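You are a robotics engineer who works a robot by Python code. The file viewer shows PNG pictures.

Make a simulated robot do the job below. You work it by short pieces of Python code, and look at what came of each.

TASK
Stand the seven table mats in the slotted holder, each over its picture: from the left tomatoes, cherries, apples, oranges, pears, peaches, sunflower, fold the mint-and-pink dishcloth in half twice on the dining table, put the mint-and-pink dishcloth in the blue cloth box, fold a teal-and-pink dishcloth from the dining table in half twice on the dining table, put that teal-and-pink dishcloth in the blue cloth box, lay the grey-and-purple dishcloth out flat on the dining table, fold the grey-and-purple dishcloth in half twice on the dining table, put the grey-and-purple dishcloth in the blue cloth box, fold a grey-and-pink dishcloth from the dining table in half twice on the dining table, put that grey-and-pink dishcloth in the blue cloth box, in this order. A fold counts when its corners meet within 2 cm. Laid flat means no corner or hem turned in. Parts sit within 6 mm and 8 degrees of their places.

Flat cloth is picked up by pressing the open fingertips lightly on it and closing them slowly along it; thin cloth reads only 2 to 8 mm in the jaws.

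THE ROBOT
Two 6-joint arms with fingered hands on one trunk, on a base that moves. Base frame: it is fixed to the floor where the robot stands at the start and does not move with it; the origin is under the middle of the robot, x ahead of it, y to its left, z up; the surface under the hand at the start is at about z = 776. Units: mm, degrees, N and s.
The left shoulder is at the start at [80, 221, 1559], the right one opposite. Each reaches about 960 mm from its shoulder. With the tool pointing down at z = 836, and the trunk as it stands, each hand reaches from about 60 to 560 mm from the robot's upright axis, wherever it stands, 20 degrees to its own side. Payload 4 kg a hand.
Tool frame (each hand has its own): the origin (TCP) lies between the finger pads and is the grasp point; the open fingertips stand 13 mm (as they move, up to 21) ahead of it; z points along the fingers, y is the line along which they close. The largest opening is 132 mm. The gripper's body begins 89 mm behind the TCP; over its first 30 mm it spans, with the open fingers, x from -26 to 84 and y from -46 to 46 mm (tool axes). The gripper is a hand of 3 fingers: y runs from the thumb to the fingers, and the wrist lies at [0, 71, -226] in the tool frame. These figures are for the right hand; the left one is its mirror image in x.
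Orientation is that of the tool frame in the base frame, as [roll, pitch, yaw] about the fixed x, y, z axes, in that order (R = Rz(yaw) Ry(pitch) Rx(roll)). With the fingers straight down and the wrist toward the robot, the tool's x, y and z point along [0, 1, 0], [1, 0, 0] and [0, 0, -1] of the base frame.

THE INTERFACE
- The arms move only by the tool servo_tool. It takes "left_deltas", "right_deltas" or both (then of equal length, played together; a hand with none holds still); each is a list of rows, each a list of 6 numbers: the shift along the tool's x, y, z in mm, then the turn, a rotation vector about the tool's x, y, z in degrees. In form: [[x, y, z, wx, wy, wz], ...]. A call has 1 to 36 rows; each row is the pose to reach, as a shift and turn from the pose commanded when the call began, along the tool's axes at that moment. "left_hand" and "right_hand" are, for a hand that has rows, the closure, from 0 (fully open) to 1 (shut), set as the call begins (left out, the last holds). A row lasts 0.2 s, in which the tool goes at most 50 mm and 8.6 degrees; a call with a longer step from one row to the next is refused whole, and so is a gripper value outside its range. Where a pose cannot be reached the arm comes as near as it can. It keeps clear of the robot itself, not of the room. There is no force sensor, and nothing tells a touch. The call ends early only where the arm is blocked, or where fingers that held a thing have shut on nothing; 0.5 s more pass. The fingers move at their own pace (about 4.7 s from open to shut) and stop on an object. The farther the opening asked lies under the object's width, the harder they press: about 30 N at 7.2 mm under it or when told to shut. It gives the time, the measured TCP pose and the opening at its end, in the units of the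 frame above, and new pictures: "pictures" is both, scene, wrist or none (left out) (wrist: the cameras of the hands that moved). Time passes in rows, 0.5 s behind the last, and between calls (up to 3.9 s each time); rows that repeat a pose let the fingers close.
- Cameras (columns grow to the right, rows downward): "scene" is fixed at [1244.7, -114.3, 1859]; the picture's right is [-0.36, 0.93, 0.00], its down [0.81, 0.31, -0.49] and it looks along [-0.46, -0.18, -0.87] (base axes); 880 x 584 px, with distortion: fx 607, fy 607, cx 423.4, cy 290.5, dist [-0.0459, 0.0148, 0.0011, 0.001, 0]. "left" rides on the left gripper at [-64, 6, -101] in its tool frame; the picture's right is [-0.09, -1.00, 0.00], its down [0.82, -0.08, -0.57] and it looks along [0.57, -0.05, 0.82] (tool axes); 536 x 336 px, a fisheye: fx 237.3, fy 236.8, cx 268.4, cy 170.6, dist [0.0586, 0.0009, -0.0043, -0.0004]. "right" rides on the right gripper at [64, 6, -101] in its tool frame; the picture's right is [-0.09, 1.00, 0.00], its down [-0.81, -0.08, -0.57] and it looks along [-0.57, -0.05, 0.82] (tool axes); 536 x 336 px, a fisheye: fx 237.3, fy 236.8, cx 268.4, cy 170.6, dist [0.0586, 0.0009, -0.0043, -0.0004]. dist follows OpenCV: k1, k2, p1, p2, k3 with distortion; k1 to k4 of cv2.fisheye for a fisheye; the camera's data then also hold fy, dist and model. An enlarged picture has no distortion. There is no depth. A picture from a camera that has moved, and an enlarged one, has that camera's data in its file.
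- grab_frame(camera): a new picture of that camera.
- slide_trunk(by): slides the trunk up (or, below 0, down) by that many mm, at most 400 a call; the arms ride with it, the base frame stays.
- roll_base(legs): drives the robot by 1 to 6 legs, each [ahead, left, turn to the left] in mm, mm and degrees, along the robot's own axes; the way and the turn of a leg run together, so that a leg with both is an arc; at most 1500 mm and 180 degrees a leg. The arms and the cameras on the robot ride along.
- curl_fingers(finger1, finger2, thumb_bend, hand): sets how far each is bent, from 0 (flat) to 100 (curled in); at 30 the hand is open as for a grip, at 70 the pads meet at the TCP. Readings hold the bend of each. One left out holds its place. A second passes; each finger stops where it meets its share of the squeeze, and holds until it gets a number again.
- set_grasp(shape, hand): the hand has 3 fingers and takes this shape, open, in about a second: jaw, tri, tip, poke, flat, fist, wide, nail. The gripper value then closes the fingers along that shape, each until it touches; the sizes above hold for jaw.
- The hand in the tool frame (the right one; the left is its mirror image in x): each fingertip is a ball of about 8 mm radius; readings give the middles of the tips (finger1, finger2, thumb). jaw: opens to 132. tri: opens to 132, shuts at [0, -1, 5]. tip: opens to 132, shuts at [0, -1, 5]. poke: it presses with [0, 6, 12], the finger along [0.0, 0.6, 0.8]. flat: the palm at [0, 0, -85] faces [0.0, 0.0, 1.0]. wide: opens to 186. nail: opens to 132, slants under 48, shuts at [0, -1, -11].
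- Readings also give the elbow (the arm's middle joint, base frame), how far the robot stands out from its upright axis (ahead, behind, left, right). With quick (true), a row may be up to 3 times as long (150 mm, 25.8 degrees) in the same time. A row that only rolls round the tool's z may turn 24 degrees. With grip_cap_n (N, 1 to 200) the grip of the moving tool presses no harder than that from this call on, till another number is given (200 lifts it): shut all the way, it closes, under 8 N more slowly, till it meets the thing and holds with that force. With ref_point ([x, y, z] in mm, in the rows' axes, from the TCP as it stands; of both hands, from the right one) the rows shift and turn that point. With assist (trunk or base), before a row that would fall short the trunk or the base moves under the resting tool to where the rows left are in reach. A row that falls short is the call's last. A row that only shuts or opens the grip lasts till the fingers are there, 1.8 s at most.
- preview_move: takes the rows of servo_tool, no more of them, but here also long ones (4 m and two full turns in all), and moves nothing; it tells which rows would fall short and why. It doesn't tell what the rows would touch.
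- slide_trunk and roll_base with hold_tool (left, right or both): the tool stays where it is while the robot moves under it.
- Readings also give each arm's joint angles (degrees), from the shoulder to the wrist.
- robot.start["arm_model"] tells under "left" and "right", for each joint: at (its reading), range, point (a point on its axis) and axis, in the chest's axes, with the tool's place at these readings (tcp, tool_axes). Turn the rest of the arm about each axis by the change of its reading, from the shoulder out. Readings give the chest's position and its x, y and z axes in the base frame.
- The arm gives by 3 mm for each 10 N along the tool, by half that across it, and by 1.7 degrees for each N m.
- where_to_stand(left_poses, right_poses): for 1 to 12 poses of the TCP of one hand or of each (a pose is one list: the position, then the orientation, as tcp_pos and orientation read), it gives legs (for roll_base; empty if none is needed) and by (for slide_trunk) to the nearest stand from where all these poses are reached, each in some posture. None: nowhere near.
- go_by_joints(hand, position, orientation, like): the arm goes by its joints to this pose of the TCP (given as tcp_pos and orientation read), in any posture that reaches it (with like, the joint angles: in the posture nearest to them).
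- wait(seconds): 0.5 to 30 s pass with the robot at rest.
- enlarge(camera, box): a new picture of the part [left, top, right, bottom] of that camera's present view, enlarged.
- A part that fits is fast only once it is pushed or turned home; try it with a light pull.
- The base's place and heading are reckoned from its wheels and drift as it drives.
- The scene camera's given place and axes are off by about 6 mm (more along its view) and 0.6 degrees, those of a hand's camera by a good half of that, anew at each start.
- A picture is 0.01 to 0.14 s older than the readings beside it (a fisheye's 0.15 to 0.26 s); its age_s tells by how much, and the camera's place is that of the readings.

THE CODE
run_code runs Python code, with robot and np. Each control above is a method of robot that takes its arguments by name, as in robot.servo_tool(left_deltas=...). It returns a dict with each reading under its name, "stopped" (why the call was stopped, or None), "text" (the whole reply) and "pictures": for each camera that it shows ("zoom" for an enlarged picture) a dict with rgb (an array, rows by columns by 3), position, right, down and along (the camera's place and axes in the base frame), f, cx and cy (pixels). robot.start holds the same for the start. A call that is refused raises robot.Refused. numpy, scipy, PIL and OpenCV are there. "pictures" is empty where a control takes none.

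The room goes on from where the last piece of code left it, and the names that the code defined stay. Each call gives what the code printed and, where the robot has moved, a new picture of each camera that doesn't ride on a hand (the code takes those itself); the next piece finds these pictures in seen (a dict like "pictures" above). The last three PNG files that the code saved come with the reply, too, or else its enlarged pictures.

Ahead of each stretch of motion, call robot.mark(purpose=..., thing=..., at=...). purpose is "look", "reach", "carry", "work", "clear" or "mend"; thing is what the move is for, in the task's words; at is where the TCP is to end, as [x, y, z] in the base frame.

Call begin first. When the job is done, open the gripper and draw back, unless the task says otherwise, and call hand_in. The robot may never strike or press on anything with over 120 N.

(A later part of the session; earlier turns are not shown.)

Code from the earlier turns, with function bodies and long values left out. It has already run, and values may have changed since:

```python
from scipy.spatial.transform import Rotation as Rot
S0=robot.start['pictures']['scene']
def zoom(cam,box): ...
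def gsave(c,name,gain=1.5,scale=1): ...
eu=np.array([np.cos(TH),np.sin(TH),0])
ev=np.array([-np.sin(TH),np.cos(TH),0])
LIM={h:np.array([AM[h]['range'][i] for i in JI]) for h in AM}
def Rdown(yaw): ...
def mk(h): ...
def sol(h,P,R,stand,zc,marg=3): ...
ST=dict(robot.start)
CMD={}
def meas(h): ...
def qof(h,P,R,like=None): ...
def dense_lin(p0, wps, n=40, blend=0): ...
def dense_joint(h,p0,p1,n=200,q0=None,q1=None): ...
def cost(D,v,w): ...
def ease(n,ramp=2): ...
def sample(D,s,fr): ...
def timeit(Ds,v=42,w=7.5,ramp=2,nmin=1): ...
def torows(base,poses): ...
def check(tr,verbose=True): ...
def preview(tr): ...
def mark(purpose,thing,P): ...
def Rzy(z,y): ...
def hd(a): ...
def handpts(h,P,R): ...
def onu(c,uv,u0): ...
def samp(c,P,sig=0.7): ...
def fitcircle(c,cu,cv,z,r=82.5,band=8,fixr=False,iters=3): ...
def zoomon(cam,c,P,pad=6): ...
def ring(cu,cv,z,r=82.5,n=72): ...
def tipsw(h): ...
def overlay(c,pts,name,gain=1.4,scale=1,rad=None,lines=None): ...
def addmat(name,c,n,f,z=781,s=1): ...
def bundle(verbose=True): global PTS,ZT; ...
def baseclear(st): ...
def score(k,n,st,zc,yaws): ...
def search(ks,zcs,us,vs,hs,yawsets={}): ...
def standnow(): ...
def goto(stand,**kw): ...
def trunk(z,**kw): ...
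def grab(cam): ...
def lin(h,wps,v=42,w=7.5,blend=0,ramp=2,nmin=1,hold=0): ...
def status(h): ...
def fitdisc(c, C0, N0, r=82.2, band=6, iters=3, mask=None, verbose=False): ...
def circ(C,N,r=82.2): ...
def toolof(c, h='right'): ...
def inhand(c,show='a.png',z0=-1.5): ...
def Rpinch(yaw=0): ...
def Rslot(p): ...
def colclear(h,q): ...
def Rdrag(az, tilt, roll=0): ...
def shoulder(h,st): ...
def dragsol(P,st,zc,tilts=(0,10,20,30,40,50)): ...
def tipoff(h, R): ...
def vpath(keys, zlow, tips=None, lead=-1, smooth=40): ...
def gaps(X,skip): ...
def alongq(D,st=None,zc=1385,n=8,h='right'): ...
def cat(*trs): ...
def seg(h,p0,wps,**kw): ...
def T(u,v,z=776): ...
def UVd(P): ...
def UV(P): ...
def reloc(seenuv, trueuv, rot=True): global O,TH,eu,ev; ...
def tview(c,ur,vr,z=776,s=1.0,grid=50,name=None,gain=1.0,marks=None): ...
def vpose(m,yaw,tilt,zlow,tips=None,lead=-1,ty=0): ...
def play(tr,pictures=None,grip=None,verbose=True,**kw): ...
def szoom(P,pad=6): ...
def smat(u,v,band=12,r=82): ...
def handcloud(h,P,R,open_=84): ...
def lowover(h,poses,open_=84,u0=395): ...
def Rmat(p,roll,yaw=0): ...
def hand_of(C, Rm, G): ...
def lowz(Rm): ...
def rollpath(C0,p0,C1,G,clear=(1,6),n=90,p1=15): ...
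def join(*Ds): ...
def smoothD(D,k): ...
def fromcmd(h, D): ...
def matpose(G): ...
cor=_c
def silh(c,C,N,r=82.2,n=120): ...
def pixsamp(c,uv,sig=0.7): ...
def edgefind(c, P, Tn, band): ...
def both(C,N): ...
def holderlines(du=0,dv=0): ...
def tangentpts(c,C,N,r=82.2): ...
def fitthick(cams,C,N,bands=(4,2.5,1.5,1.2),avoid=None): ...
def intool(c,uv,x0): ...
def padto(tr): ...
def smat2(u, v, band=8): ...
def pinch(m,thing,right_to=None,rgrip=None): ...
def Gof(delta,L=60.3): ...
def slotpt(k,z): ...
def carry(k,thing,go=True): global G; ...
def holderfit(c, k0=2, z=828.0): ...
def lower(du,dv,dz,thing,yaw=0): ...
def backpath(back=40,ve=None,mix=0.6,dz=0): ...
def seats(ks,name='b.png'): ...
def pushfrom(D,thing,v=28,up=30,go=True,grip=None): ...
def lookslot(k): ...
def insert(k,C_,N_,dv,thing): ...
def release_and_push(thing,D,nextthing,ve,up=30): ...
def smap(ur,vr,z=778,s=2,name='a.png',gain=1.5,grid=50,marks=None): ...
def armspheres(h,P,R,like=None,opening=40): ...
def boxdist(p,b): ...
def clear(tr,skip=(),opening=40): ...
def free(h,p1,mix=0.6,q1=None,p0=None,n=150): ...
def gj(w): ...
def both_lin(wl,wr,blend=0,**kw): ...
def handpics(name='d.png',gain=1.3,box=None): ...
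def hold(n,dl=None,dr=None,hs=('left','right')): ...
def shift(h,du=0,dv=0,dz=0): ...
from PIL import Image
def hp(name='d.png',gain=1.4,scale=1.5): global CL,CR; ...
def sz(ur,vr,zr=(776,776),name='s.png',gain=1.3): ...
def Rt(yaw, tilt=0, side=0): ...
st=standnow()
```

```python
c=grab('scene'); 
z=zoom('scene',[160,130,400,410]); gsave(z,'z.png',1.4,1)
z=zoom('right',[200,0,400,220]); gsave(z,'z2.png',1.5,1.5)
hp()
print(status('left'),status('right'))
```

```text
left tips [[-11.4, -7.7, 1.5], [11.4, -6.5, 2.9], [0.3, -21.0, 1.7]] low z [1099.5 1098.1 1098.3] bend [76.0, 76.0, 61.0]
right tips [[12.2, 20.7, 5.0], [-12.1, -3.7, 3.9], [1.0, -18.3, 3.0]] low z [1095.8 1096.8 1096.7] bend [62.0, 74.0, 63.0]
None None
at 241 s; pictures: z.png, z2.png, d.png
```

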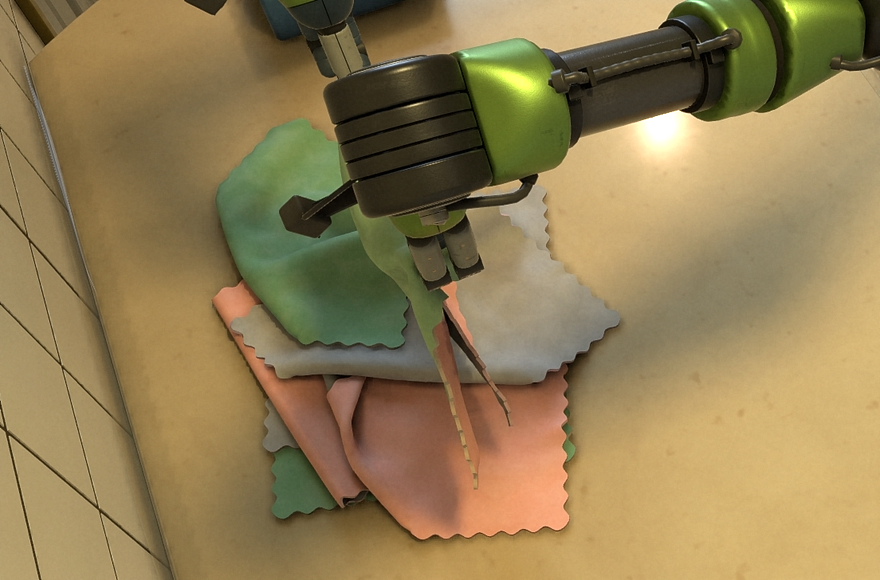

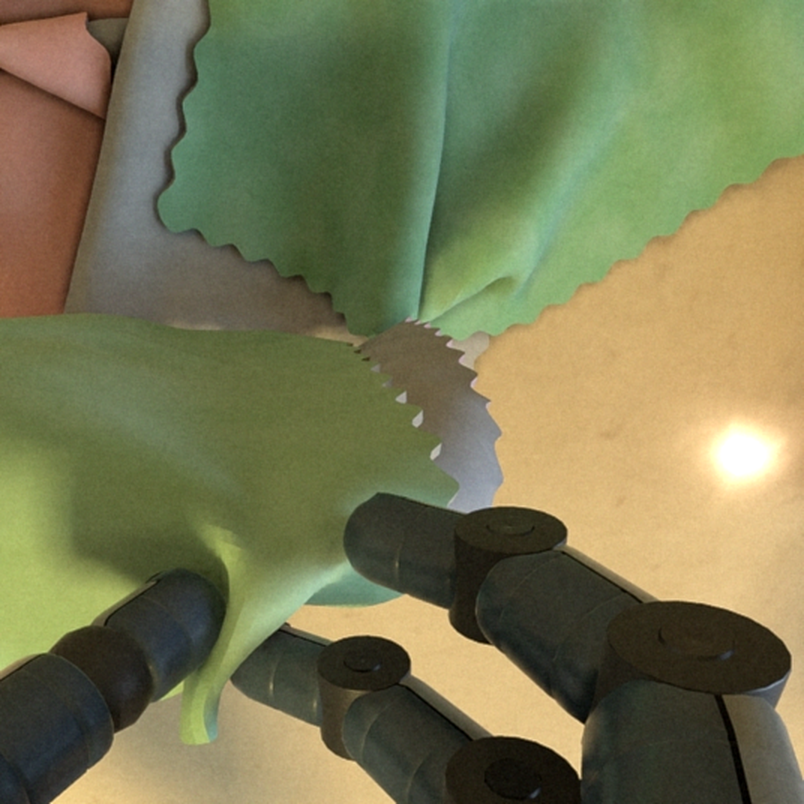

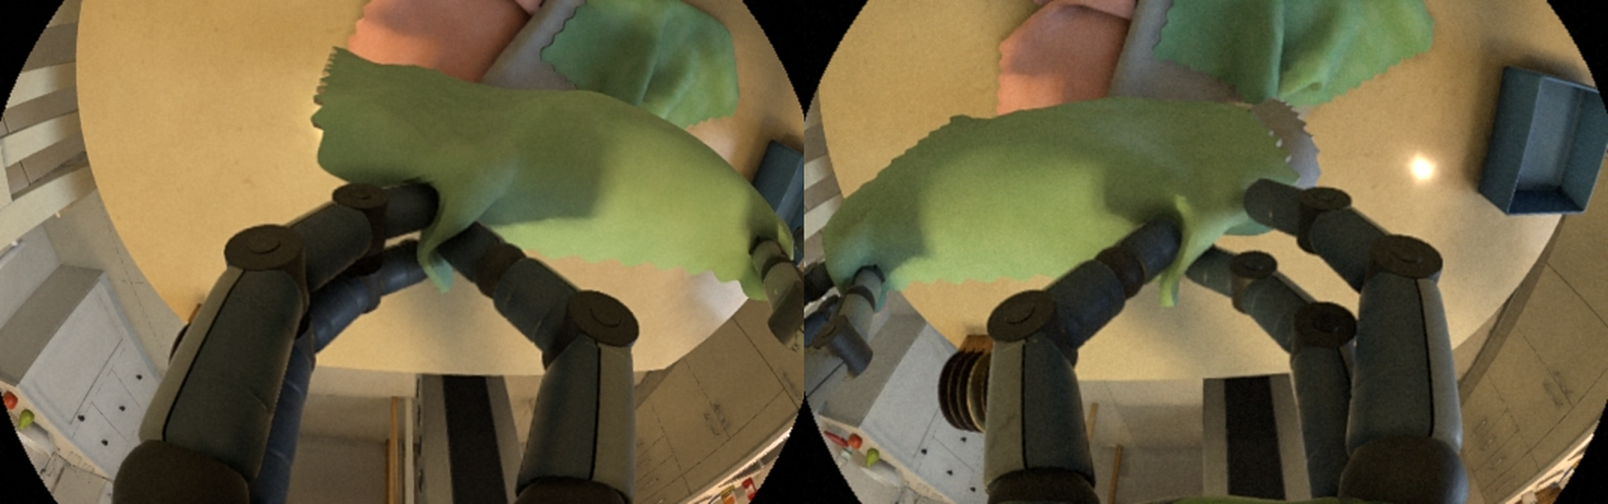

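```python
z=zoom('scene',[240,230,360,380]); gsave(z,'z.png',1.4,1); zc_=cor(z,'scene')
z=zoom('right',[100,30,380,230]); gsave(z,'z2.png',1.6,1.6)
z=zoom('left',[190,20,470,220]); gsave(z,'z3.png',1.6,1.6)
print(zc_['rgb'].shape)
```

```text
(580, 880, 3)
at 241 s; pictures: z.png, z2.png, z3.png
```

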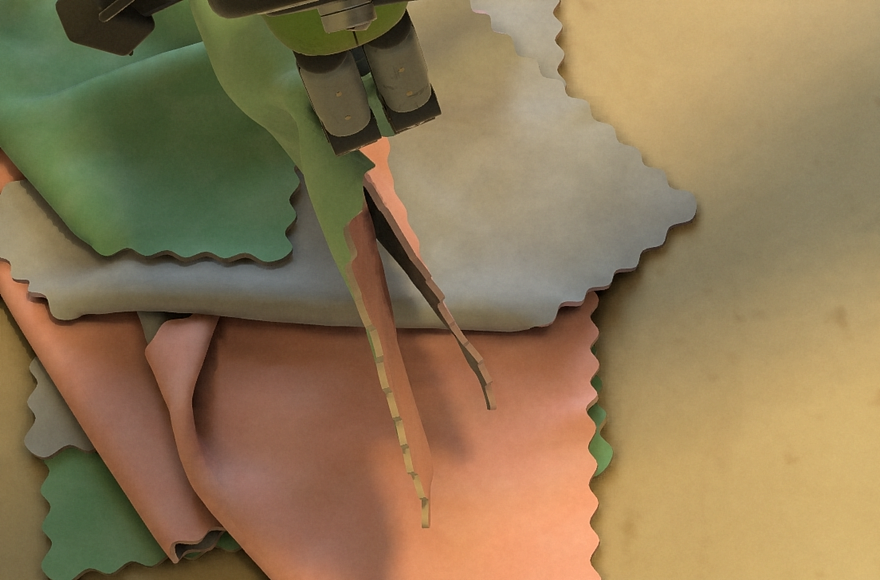

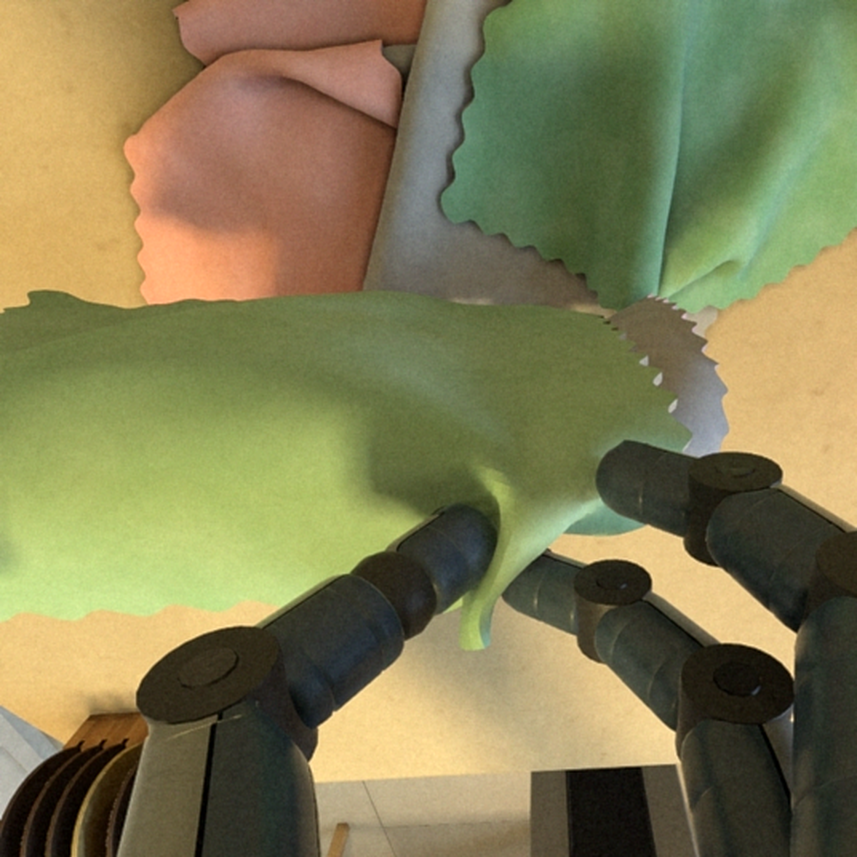

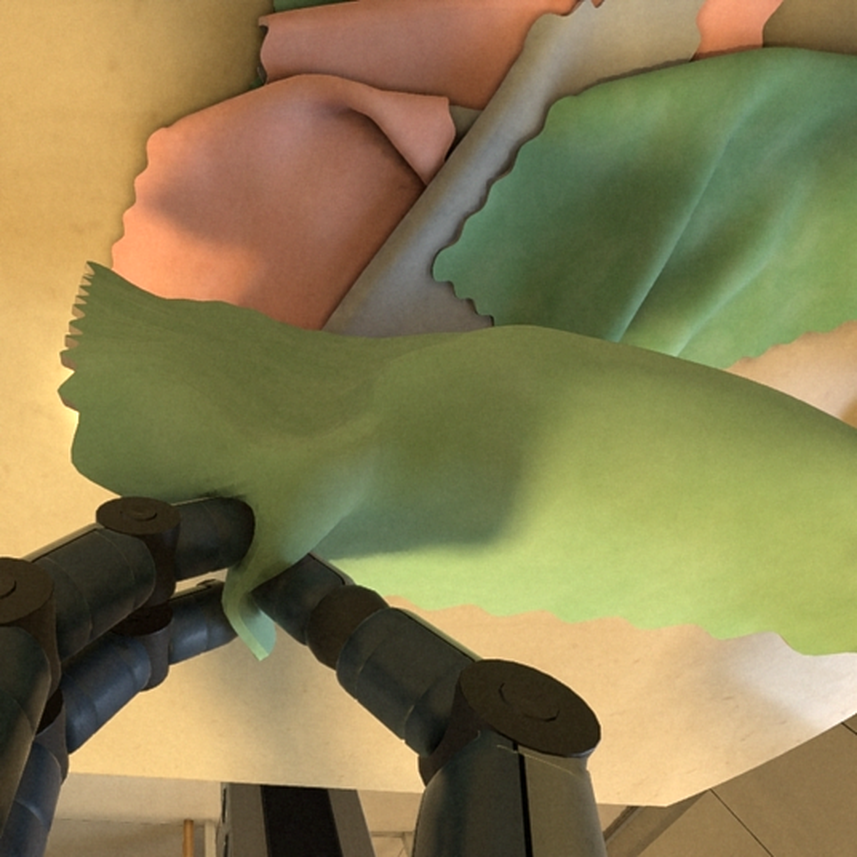

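```python
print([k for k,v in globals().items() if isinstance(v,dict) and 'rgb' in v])
c=smap((740,1290),(-340,380),z=782,s=1.5,name='a.png',gain=1.4)
tview(cor(S0,'scene'),(740,1290),(-340,380),z=782,s=1.5,name='b.png',gain=1.4);
z=zoom('scene',[310,255,380,325]); gsave(z,'z.png',1.5,1)
```

```text
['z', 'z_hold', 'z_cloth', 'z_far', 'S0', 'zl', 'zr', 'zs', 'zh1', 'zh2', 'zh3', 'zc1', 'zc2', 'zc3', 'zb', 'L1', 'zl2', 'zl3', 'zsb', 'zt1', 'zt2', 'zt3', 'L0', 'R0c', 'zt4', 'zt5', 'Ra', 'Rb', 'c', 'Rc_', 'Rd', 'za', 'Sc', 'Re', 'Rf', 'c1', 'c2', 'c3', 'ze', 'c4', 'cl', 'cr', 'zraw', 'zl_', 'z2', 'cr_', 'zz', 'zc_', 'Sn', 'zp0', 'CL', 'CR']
at 241 s; pictures: a.png, b.png, z.png
```

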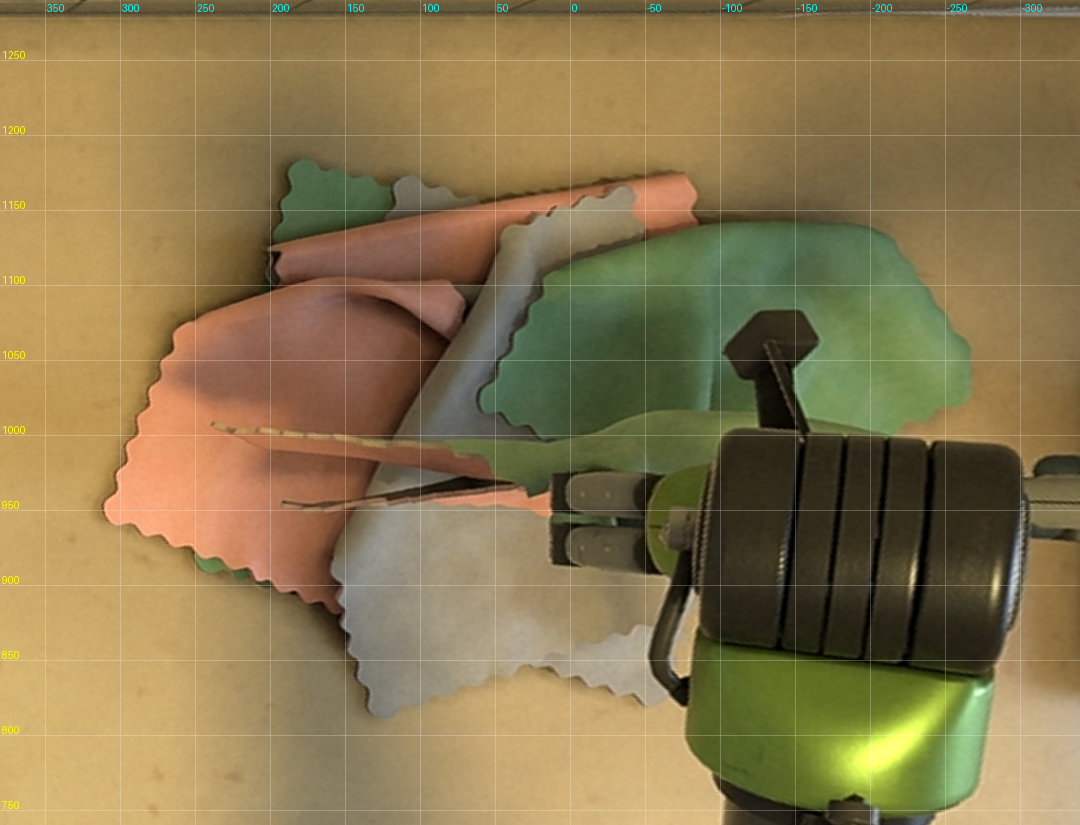

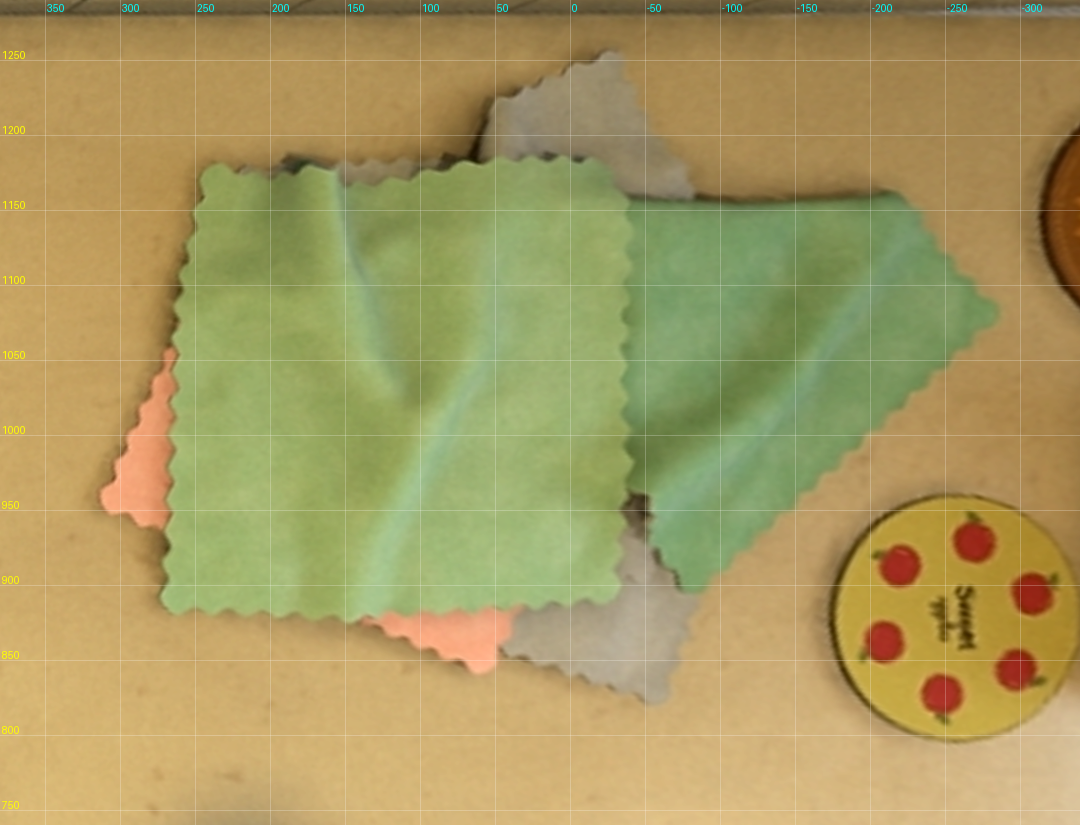

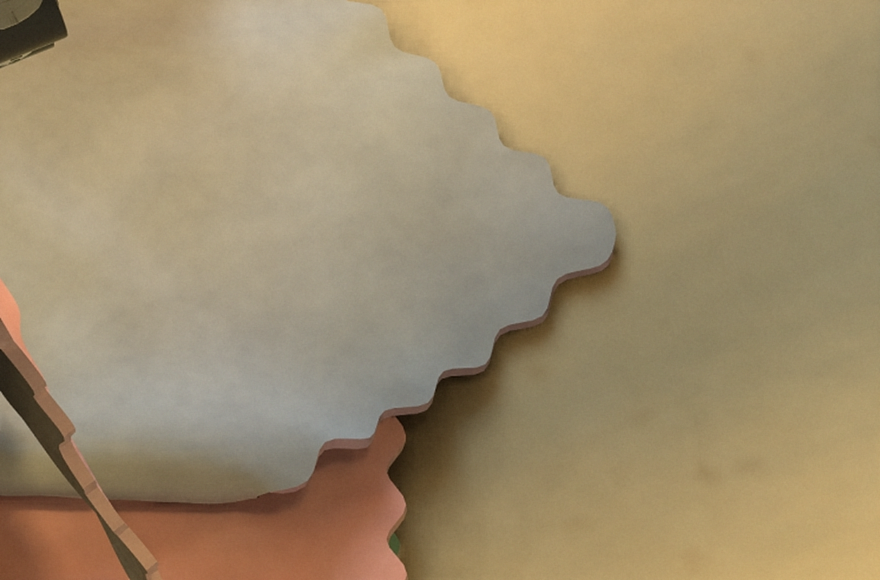

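```python
vl,vr=222,18
def wp(v,yaw): return [(T(790,v,1098),Rt(yaw,12)),(T(752,v,1052),Rt(yaw,12)),(T(712,v,1026),Rt(yaw,11)),(T(520,v,822),Rt(yaw,0)),(T(497,v,796.5),Rt(yaw,0))]
tr=both_lin(wp(vl,90),wp(vr,-90),blend=30,v=30,ramp=3)
check(tr); clear(tr); preview(tr)
for s in [(266.8,-170,0),(266.8,-200,0),(280,-170,0),(300,-170,0)]: print(s,baseclear(s))
```

```text
left 23 rows; q end [ 29.8 -27.   98.   34.2 -93.   55.1] min [   8.7  -27.    67.1   34.2 -113.8   55.1] max [ 29.8  41.1 118.3  46.3 -93.   98. ] maxstep 9.2 elbow/wrist end [ 227.5  137.1 1169.7  497.1  291.4 1021.9] low z [1144.  1021.9]
right 23 rows; q end [-50.3 -18.1  92.   34.6 -46.3 122. ] min [-50.3 -18.1  56.4  29.6 -93.6 111. ] max [-17.2  46.8 112.2  37.8 -46.3 122. ] maxstep 9.9 elbow/wrist end [ 294.3 -298.7 1153.5  497.6  -54.5 1021.7] low z [1144.7 1021.7]
clear: {'col left': -41, 'mats left': 40, 'table left': 41, 'table right': 41}
left hand would fall short: row 18, 19, 20, 21, 22, 23 (row 18: the arm would meet the robot's body; short by 5.0 mm and 0.0 degrees; the last pose is in reach with the trunk moved by 50.0 mm; with assist the robot looks for a place from which the rows are in reach)
left fingertips at the last pose, as now bent (base frame): [[513.0, -188.0, 797.0], [496.0, -171.0, 797.0], [495.0, -190.0, 797.0]]
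right fingertips at the last pose, as now bent (base frame): [[368.0, -347.0, 793.0], [366.0, -313.0, 794.0], [385.0, -310.0, 795.0]]
(266.8, -170, 0) 4.826483522684185
(266.8, -200, 0) -12.627368082285045
(280, -170, 0) -5.0
(300, -170, 0) -18.75595251593313
at 241 s; pictures: scene
```

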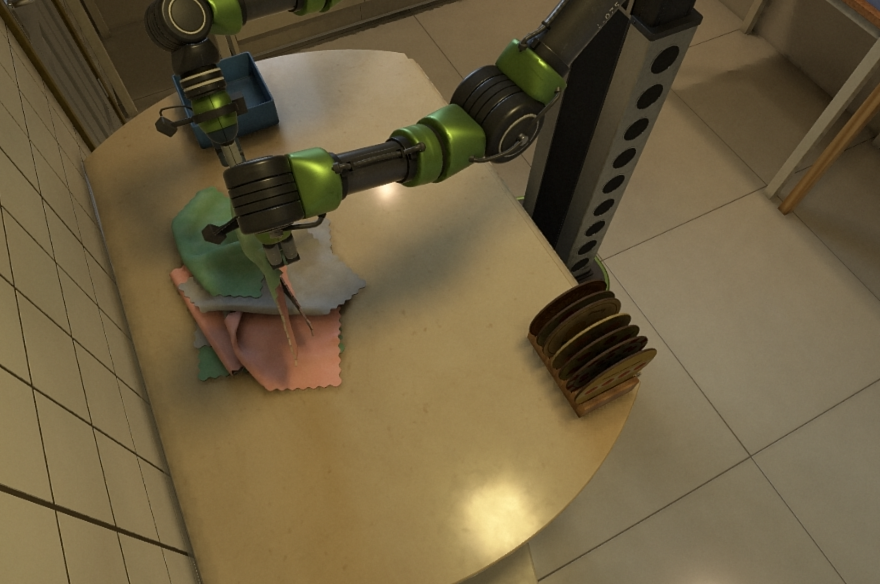

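```python
def evalposes(poses,stand,zc):
    worst=1e9; col=1e9; bad=[]
    for h,P,R in poses:
        q=sol(h,P,R,stand,zc,marg=0)
        if q is None: bad.append((h[0],tuple(np.round(UV(P)).astype(int)))); continue
        m=min((q-LIM[h][:,0]).min(),(LIM[h][:,1]-q).min(),q[2]-20); worst=min(worst,m); col=min(col,colclear(h,q))
    return round(float(worst)),round(float(col)),bad
park=[]
for h,v,yaw in [('left',230,90),('right',26,-90)]:
    for u,z,t in [(790,1098,12),(752,1052,12),(620,930,6),(497,796,0),(450,796,0),(470,900,0),(560,1080,12)]:
        park.append((h,T(u,v,z),Rt(yaw,t)))
work=[]
for h,v,yaw in [('left',-115,90),('right',-319,-90)]:
    for u,z,t in [(560,1080,12),(580,1050,10),(740,920,0),(620,796,0)]:
        work.append((h,T(u,v,z),Rt(yaw,t)))
for su in [90,120,150,180]:
  for sv in [-80,-20,40]:
    for zc in [1450,1520]:
        print((su,sv),zc,round(baseclear((su,sv,0))),evalposes(park,(su,sv,0),zc),evalposes(work,(su,sv,0),zc))
```

```text
(90, -80) 1450 201 (4, 60, [('l', (np.int64(470), np.int64(230), np.int64(900))), ('l', (np.int64(560), np.int64(230), np.int64(1080)))]) (14, 149, [('r', (np.int64(560), np.int64(-319), np.int64(1080))), ('r', (np.int64(580), np.int64(-319), np.int64(1050)))])
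(90, -80) 1520 201 (5, 74, [('l', (np.int64(560), np.int64(230), np.int64(1080)))]) (1, 121, [])
(90, -20) 1450 237 (2, 40, [('l', (np.int64(560), np.int64(230), np.int64(1080)))]) (14, 159, [('r', (np.int64(560), np.int64(-319), np.int64(1080))), ('r', (np.int64(580), np.int64(-319), np.int64(1050)))])
(90, -20) 1520 237 (0, 53, []) (1, 133, [('l', (np.int64(740), np.int64(-115), np.int64(920))), ('r', (np.int64(560), np.int64(-319), np.int64(1080))), ('r', (np.int64(580), np.int64(-319), np.int64(1050)))])
(90, 40) 1450 278 (9, 35, [('l', (np.int64(560), np.int64(230), np.int64(1080)))]) (13, 170, [('l', (np.int64(740), np.int64(-115), np.int64(920))), ('r', (np.int64(560), np.int64(-319), np.int64(1080))), ('r', (np.int64(580), np.int64(-319), np.int64(1050)))])
(90, 40) 1520 278 (6, 46, []) (2, 148, [('l', (np.int64(740), np.int64(-115), np.int64(920))), ('l', (np.int64(620), np.int64(-115), np.int64(796))), ('r', (np.int64(560), np.int64(-319), np.int64(1080))), ('r', (np.int64(580), np.int64(-319), np.int64(1050)))])
(120, -80) 1450 176 (1, 35, [('l', (np.int64(470), np.int64(230), np.int64(900))), ('l', (np.int64(560), np.int64(230), np.int64(1080)))]) (13, 130, [('r', (np.int64(560), np.int64(-319), np.int64(1080))), ('r', (np.int64(580), np.int64(-319), np.int64(1050)))])
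(120, -80) 1520 176 (4, 49, [('l', (np.int64(560), np.int64(230), np.int64(1080)))]) (3, 104, [('r', (np.int64(560), np.int64(-319), np.int64(1080)))])
(120, -20) 1450 214 (1, 15, [('l', (np.int64(560), np.int64(230), np.int64(1080)))]) (10, 140, [('r', (np.int64(560), np.int64(-319), np.int64(1080))), ('r', (np.int64(580), np.int64(-319), np.int64(1050)))])
(120, -20) 1520 214 (10, 28, [('l', (np.int64(560), np.int64(230), np.int64(1080)))]) (15, 116, [('r', (np.int64(560), np.int64(-319), np.int64(1080))), ('r', (np.int64(580), np.int64(-319), np.int64(1050)))])
(120, 40) 1450 258 (7, 18, [('l', (np.int64(560), np.int64(230), np.int64(1080)))]) (9, 153, [('r', (np.int64(560), np.int64(-319), np.int64(1080))), ('r', (np.int64(580), np.int64(-319), np.int64(1050)))])
(120, 40) 1520 258 (5, 27, []) (20, 130, [('l', (np.int64(740), np.int64(-115), np.int64(920))), ('l', (np.int64(620), np.int64(-115), np.int64(796))), ('r', (np.int64(560), np.int64(-319), np.int64(1080))), ('r', (np.int64(580), np.int64(-319), np.int64(1050)))])
(150, -80) 1450 152 (1, 11, [('l', (np.int64(790), np.int64(230), np.int64(1098))), ('l', (np.int64(752), np.int64(230), np.int64(1052))), ('l', (np.int64(470), np.int64(230), np.int64(900))), ('l', (np.int64(560), np.int64(230), np.int64(1080)))]) (11, 112, [('r', (np.int64(560), np.int64(-319), np.int64(1080))), ('r', (np.int64(580), np.int64(-319), np.int64(1050)))])
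(150, -80) 1520 152 (2, 23, [('l', (np.int64(560), np.int64(230), np.int64(1080)))]) (2, 82, [('r', (np.int64(560), np.int64(-319), np.int64(1080)))])
(150, -20) 1450 193 (1, -7, [('l', (np.int64(560), np.int64(230), np.int64(1080)))]) (8, 123, [('r', (np.int64(560), np.int64(-319), np.int64(1080))), ('r', (np.int64(580), np.int64(-319), np.int64(1050)))])
(150, -20) 1520 193 (8, 5, [('l', (np.int64(560), np.int64(230), np.int64(1080)))]) (17, 100, [('r', (np.int64(560), np.int64(-319), np.int64(1080))), ('r', (np.int64(580), np.int64(-319), np.int64(1050)))])
(150, 40) 1450 239 (4, 8, [('l', (np.int64(560), np.int64(230), np.int64(1080)))]) (5, 136, [('r', (np.int64(560), np.int64(-319), np.int64(1080))), ('r', (np.int64(580), np.int64(-319), np.int64(1050)))])
(150, 40) 1520 239 (4, 13, []) (15, 114, [('r', (np.int64(560), np.int64(-319), np.int64(1080))), ('r', (np.int64(580), np.int64(-319), np.int64(1050)))])
(180, -80) 1450 130 (5, -13, [('l', (np.int64(790), np.int64(230), np.int64(1098))), ('l', (np.int64(752), np.int64(230), np.int64(1052))), ('l', (np.int64(620), np.int64(230), np.int64(930))), ('l', (np.int64(470), np.int64(230), np.int64(900))), ('l', (np.int64(560), np.int64(230), np.int64(1080)))]) (9, 97, [('r', (np.int64(560), np.int64(-319), np.int64(1080))), ('r', (np.int64(580), np.int64(-319), np.int64(1050)))])
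(180, -80) 1520 130 (1, -1, [('l', (np.int64(560), np.int64(230), np.int64(1080)))]) (1, 55, [('r', (np.int64(560), np.int64(-319), np.int64(1080)))])
(180, -20) 1450 173 (1, -27, [('l', (np.int64(790), np.int64(230), np.int64(1098))), ('l', (np.int64(470), np.int64(230), np.int64(900))), ('l', (np.int64(560), np.int64(230), np.int64(1080)))]) (5, 107, [('r', (np.int64(560), np.int64(-319), np.int64(1080))), ('r', (np.int64(580), np.int64(-319), np.int64(1050)))])
(180, -20) 1520 173 (6, -17, [('l', (np.int64(560), np.int64(230), np.int64(1080)))]) (14, 87, [('r', (np.int64(560), np.int64(-319), np.int64(1080))), ('r', (np.int64(580), np.int64(-319), np.int64(1050)))])
(180, 40) 1450 222 (2, 0, [('l', (np.int64(560), np.int64(230), np.int64(1080)))]) (2, 121, [('r', (np.int64(560), np.int64(-319), np.int64(1080))), ('r', (np.int64(580), np.int64(-319), np.int64(1050)))])
(180, 40) 1520 222 (4, 4, []) (12, 99, [('r', (np.int64(560), np.int64(-319), np.int64(1080))), ('r', (np.int64(580), np.int64(-319), np.int64(1050)))])
at 241 s; pictures: none, as the robot has not moved
```

```python
mark('mend','mint-and-pink dishcloth',T(811,-7,1109))
goto((110,-50,0))
print(standnow(),[ (h,UV(CMD[h][0])) for h in CMD])
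vl,vr=226,22
def wp(v,yaw): return [(T(785,v,1092),Rt(yaw,8)),(T(752,v,1052),Rt(yaw,10)),(T(712,v,1026),Rt(yaw,10)),(T(520,v,822),Rt(yaw,0)),(T(497,v,796.5),Rt(yaw,0))]
tr=both_lin(wp(vl,90),wp(vr,-90),blend=30,v=30,ramp=3)
check(tr); clear(tr); preview(tr)
```

```text
stand [113.8 -46.4  -0.4] stopped None t 243.7
[113.8 -46.4  -0.4] [('left', array([ 811.2,  193.8, 1108.7])), ('right', array([ 818.2,  -10.1, 1108.7]))]
left 19 rows; q end [ 22.3  -5.5  81.2  36.9 -92.4  64. ] min [   9.1   -5.5   66.6   36.9 -108.3   64. ] max [ 22.3  41.3  91.2  43.2 -92.4  93.9] maxstep 5.6 elbow/wrist end [ 198.5  175.5 1143.5  497.1  295.6 1021.8] low z [1143.5 1021.8]
right 19 rows; q end [-35.9   2.3  72.7  39.3 -55.6 108.2] min [-35.9   2.3  55.6  32.8 -87.7 108.2] max [-17.6  47.2  83.1  39.3 -55.6 112.4] maxstep 6.2 elbow/wrist end [ 236.9 -236.2 1147.9  497.3  -50.1 1021.6] low z [1147.9 1021.6]
clear: {'mats left': 36, 'table left': 41, 'table right': 41}
every row is in reach
left fingertips at the last pose, as now bent (base frame): [[517.0, -183.0, 795.0], [500.0, -166.0, 795.0], [498.0, -185.0, 795.0]]
right fingertips at the last pose, as now bent (base frame): [[369.0, -344.0, 792.0], [368.0, -310.0, 793.0], [387.0, -307.0, 794.0]]
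at 244 s; pictures: scene
```

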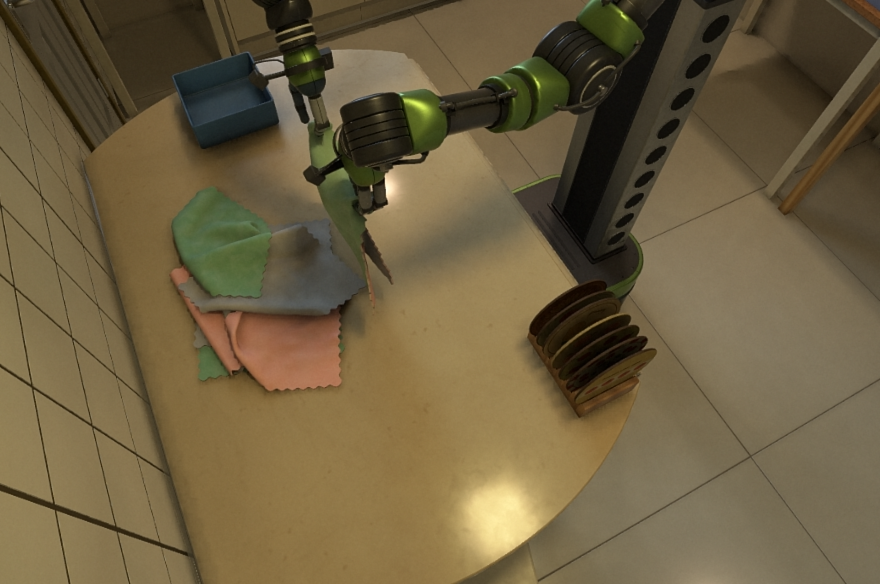

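```python
robot.wait(0.5) if False else None
PILE1=smap((760,1240),(-320,360),z=783,s=1.6,name='a.png',gain=1.4)
z=zoom('scene',[290,110,420,320]); gsave(z,'z.png',1.4,1); ZH=cor(z,'scene')
hp()
```

```text
at 247 s; pictures: a.png, z.png, d.png
```

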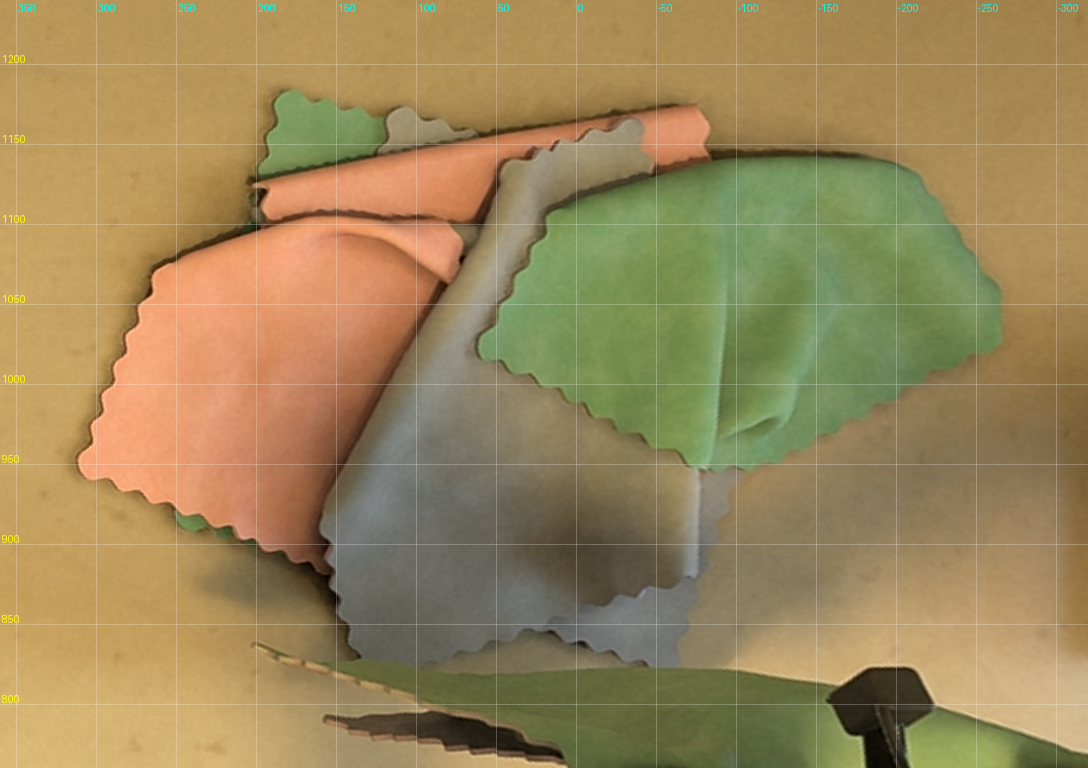

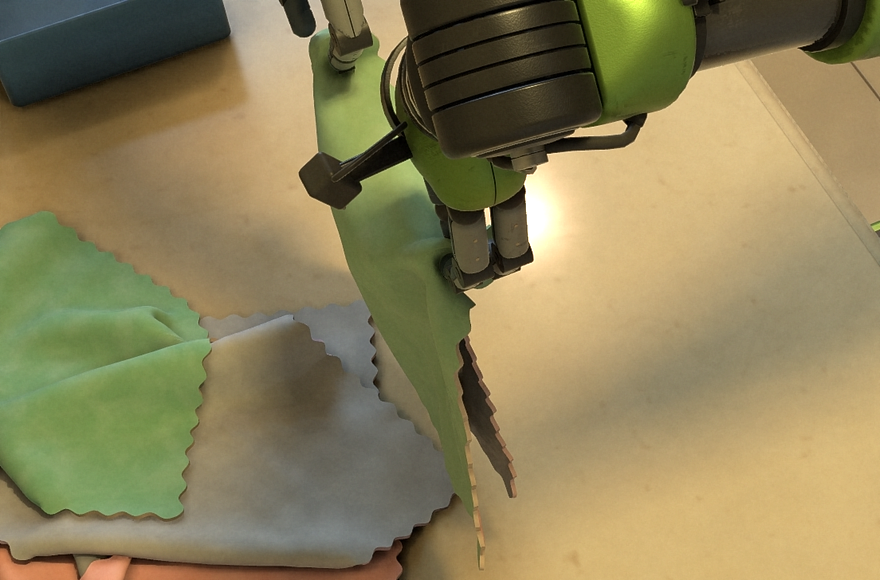

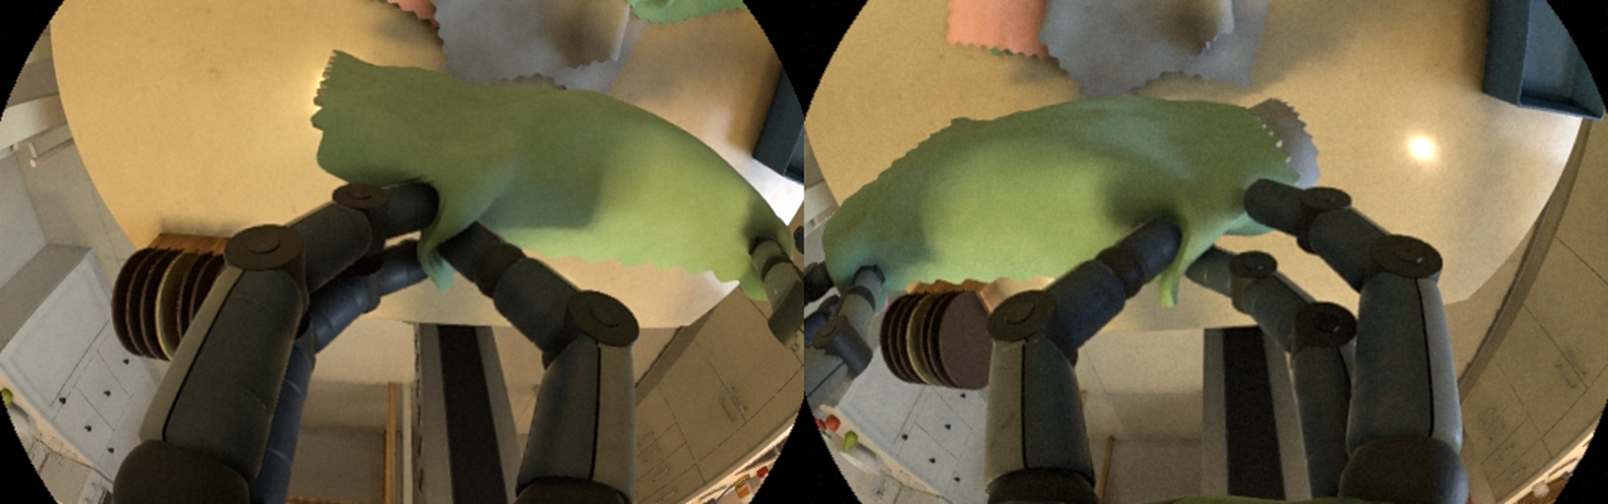

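```python
mark('mend','mint-and-pink dishcloth',T(497,22,796.5))
play(tr)
```

```text
left at [495.7 225.3 796.9] err [-1.3 -0.7  0.4] ang [ 0.  -0.2  0.1] w 8.2 t 251.7
right at [495.9  22.3 798. ] err [-1.1  0.3  1.5] ang [ 0.1  0.3 -0.1] w 25.2 t 251.7
at 252 s; pictures: scene
```

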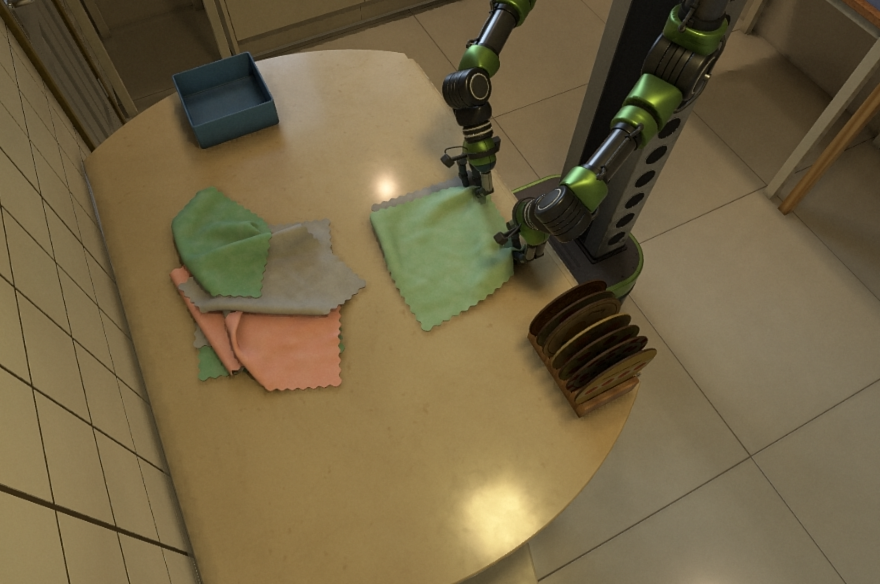

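```python
hp()
smap((420,860),(-120,340),z=781,s=2,name='a.png',gain=1.4);
```

```text
at 254 s; pictures: d.png, a.png
```

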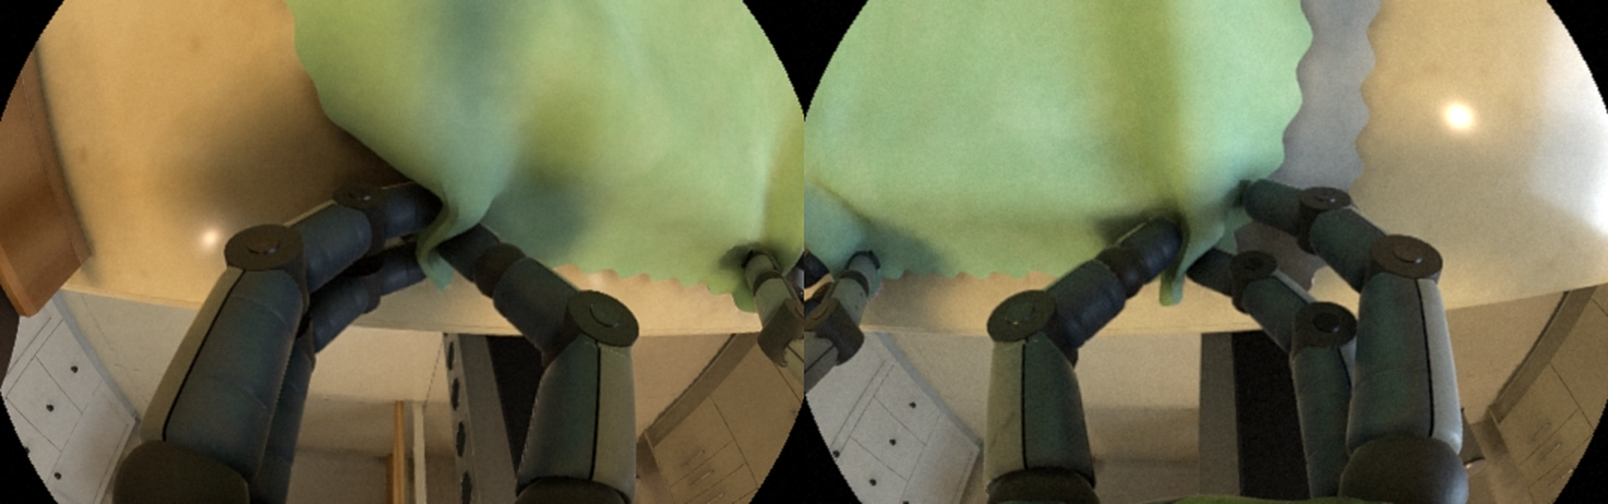

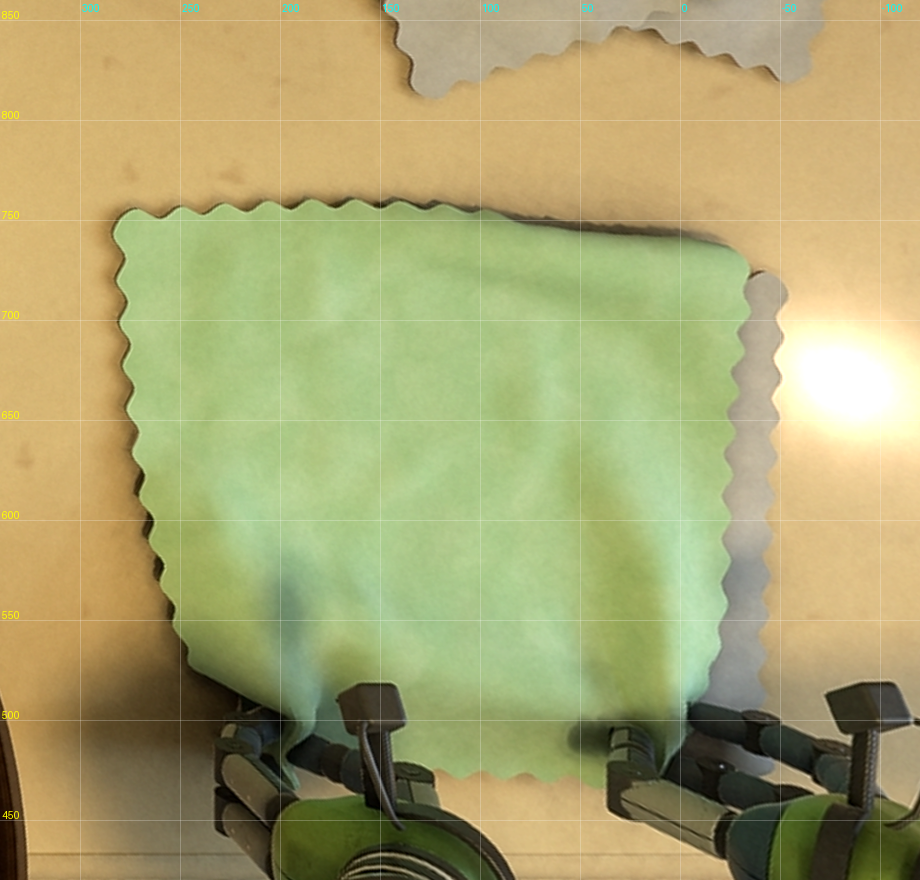

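```python
sz((455,570),(170,290),(776,800),'z.png',1.5)
sz((690,780),(-70,110),(776,790),'z2.png',1.5)
z=zoom('left',[170,40,330,200]); gsave(z,'z3.png',1.7,1.3)
```

```text
at 258 s; pictures: z.png, z2.png, z3.png
```

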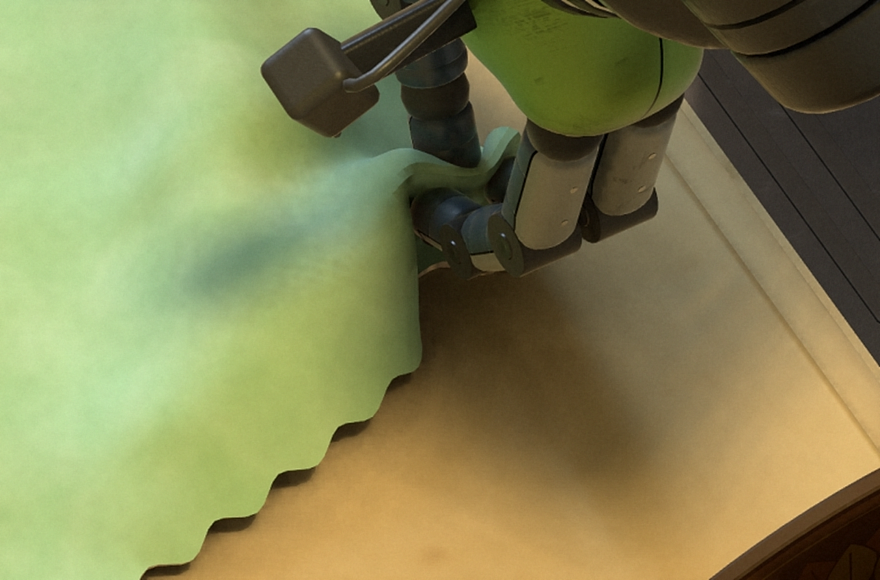

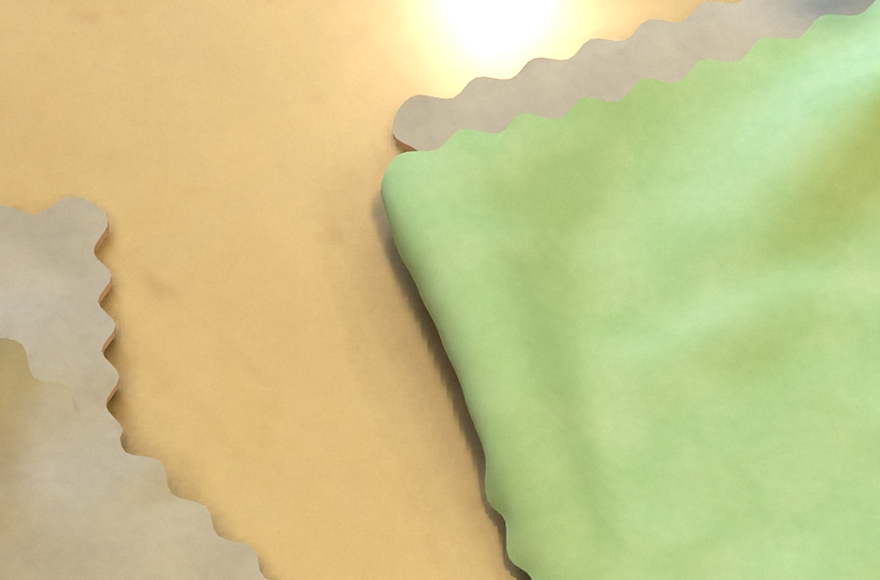

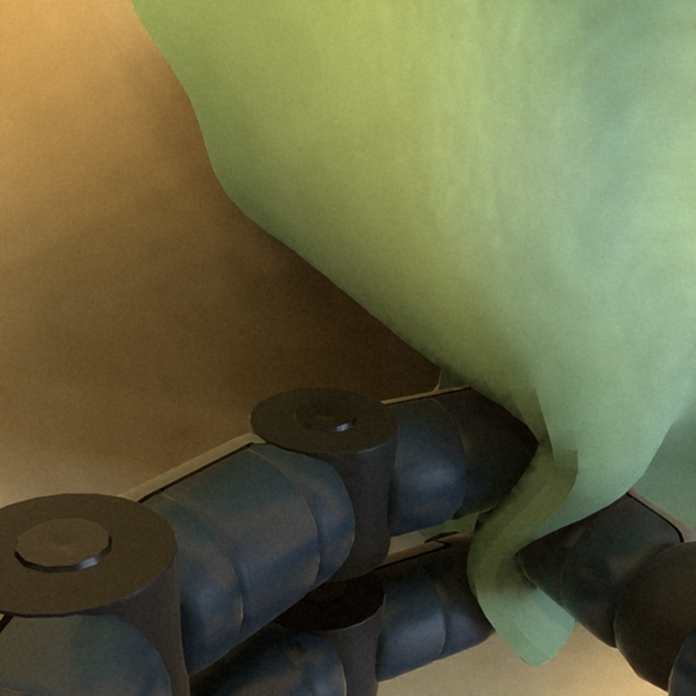

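```python
mark('clear','mint-and-pink dishcloth',T(497,22,850))
play(hold(8),grip={'left':gj(40),'right':gj(40)})
tr=both_lin([shift('left',20,0,70)],[shift('right',20,0,70)],v=30)
play(tr)
```

```text
left at [495.8 225.5 797.2] err [-1.2 -0.5  0.7] ang [ 0.  -0.2  0.1] w 39.8 t 261.0
right at [495.4  21.8 797.3] err [-1.6 -0.2  0.8] ang [ 0.1  0.2 -0.1] w 19.0 t 261.0
left at [515.4 225.5 866.9] err [-1.6 -0.5  0.4] ang [-0.1 -0.2  0.1] w 39.8 t 262.6
right at [515.5  21.4 867.1] err [-1.5 -0.6  0.6] ang [ 0.1  0.2 -0. ] w 39.6 t 262.6
at 263 s; pictures: scene
```

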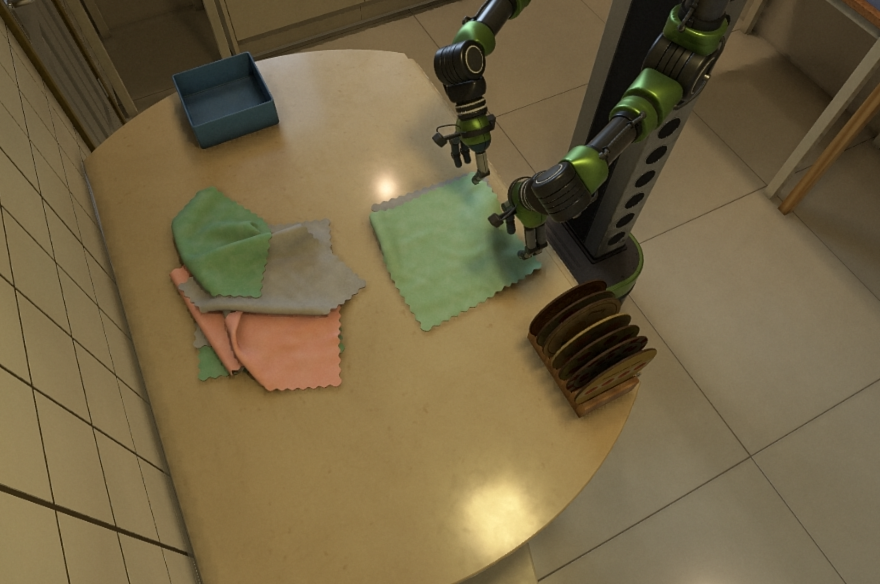

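```python
hp()
smap((420,860),(-120,340),z=781,s=2,name='a.png',gain=1.4);
```

```text
at 263 s; pictures: d.png, a.png
```

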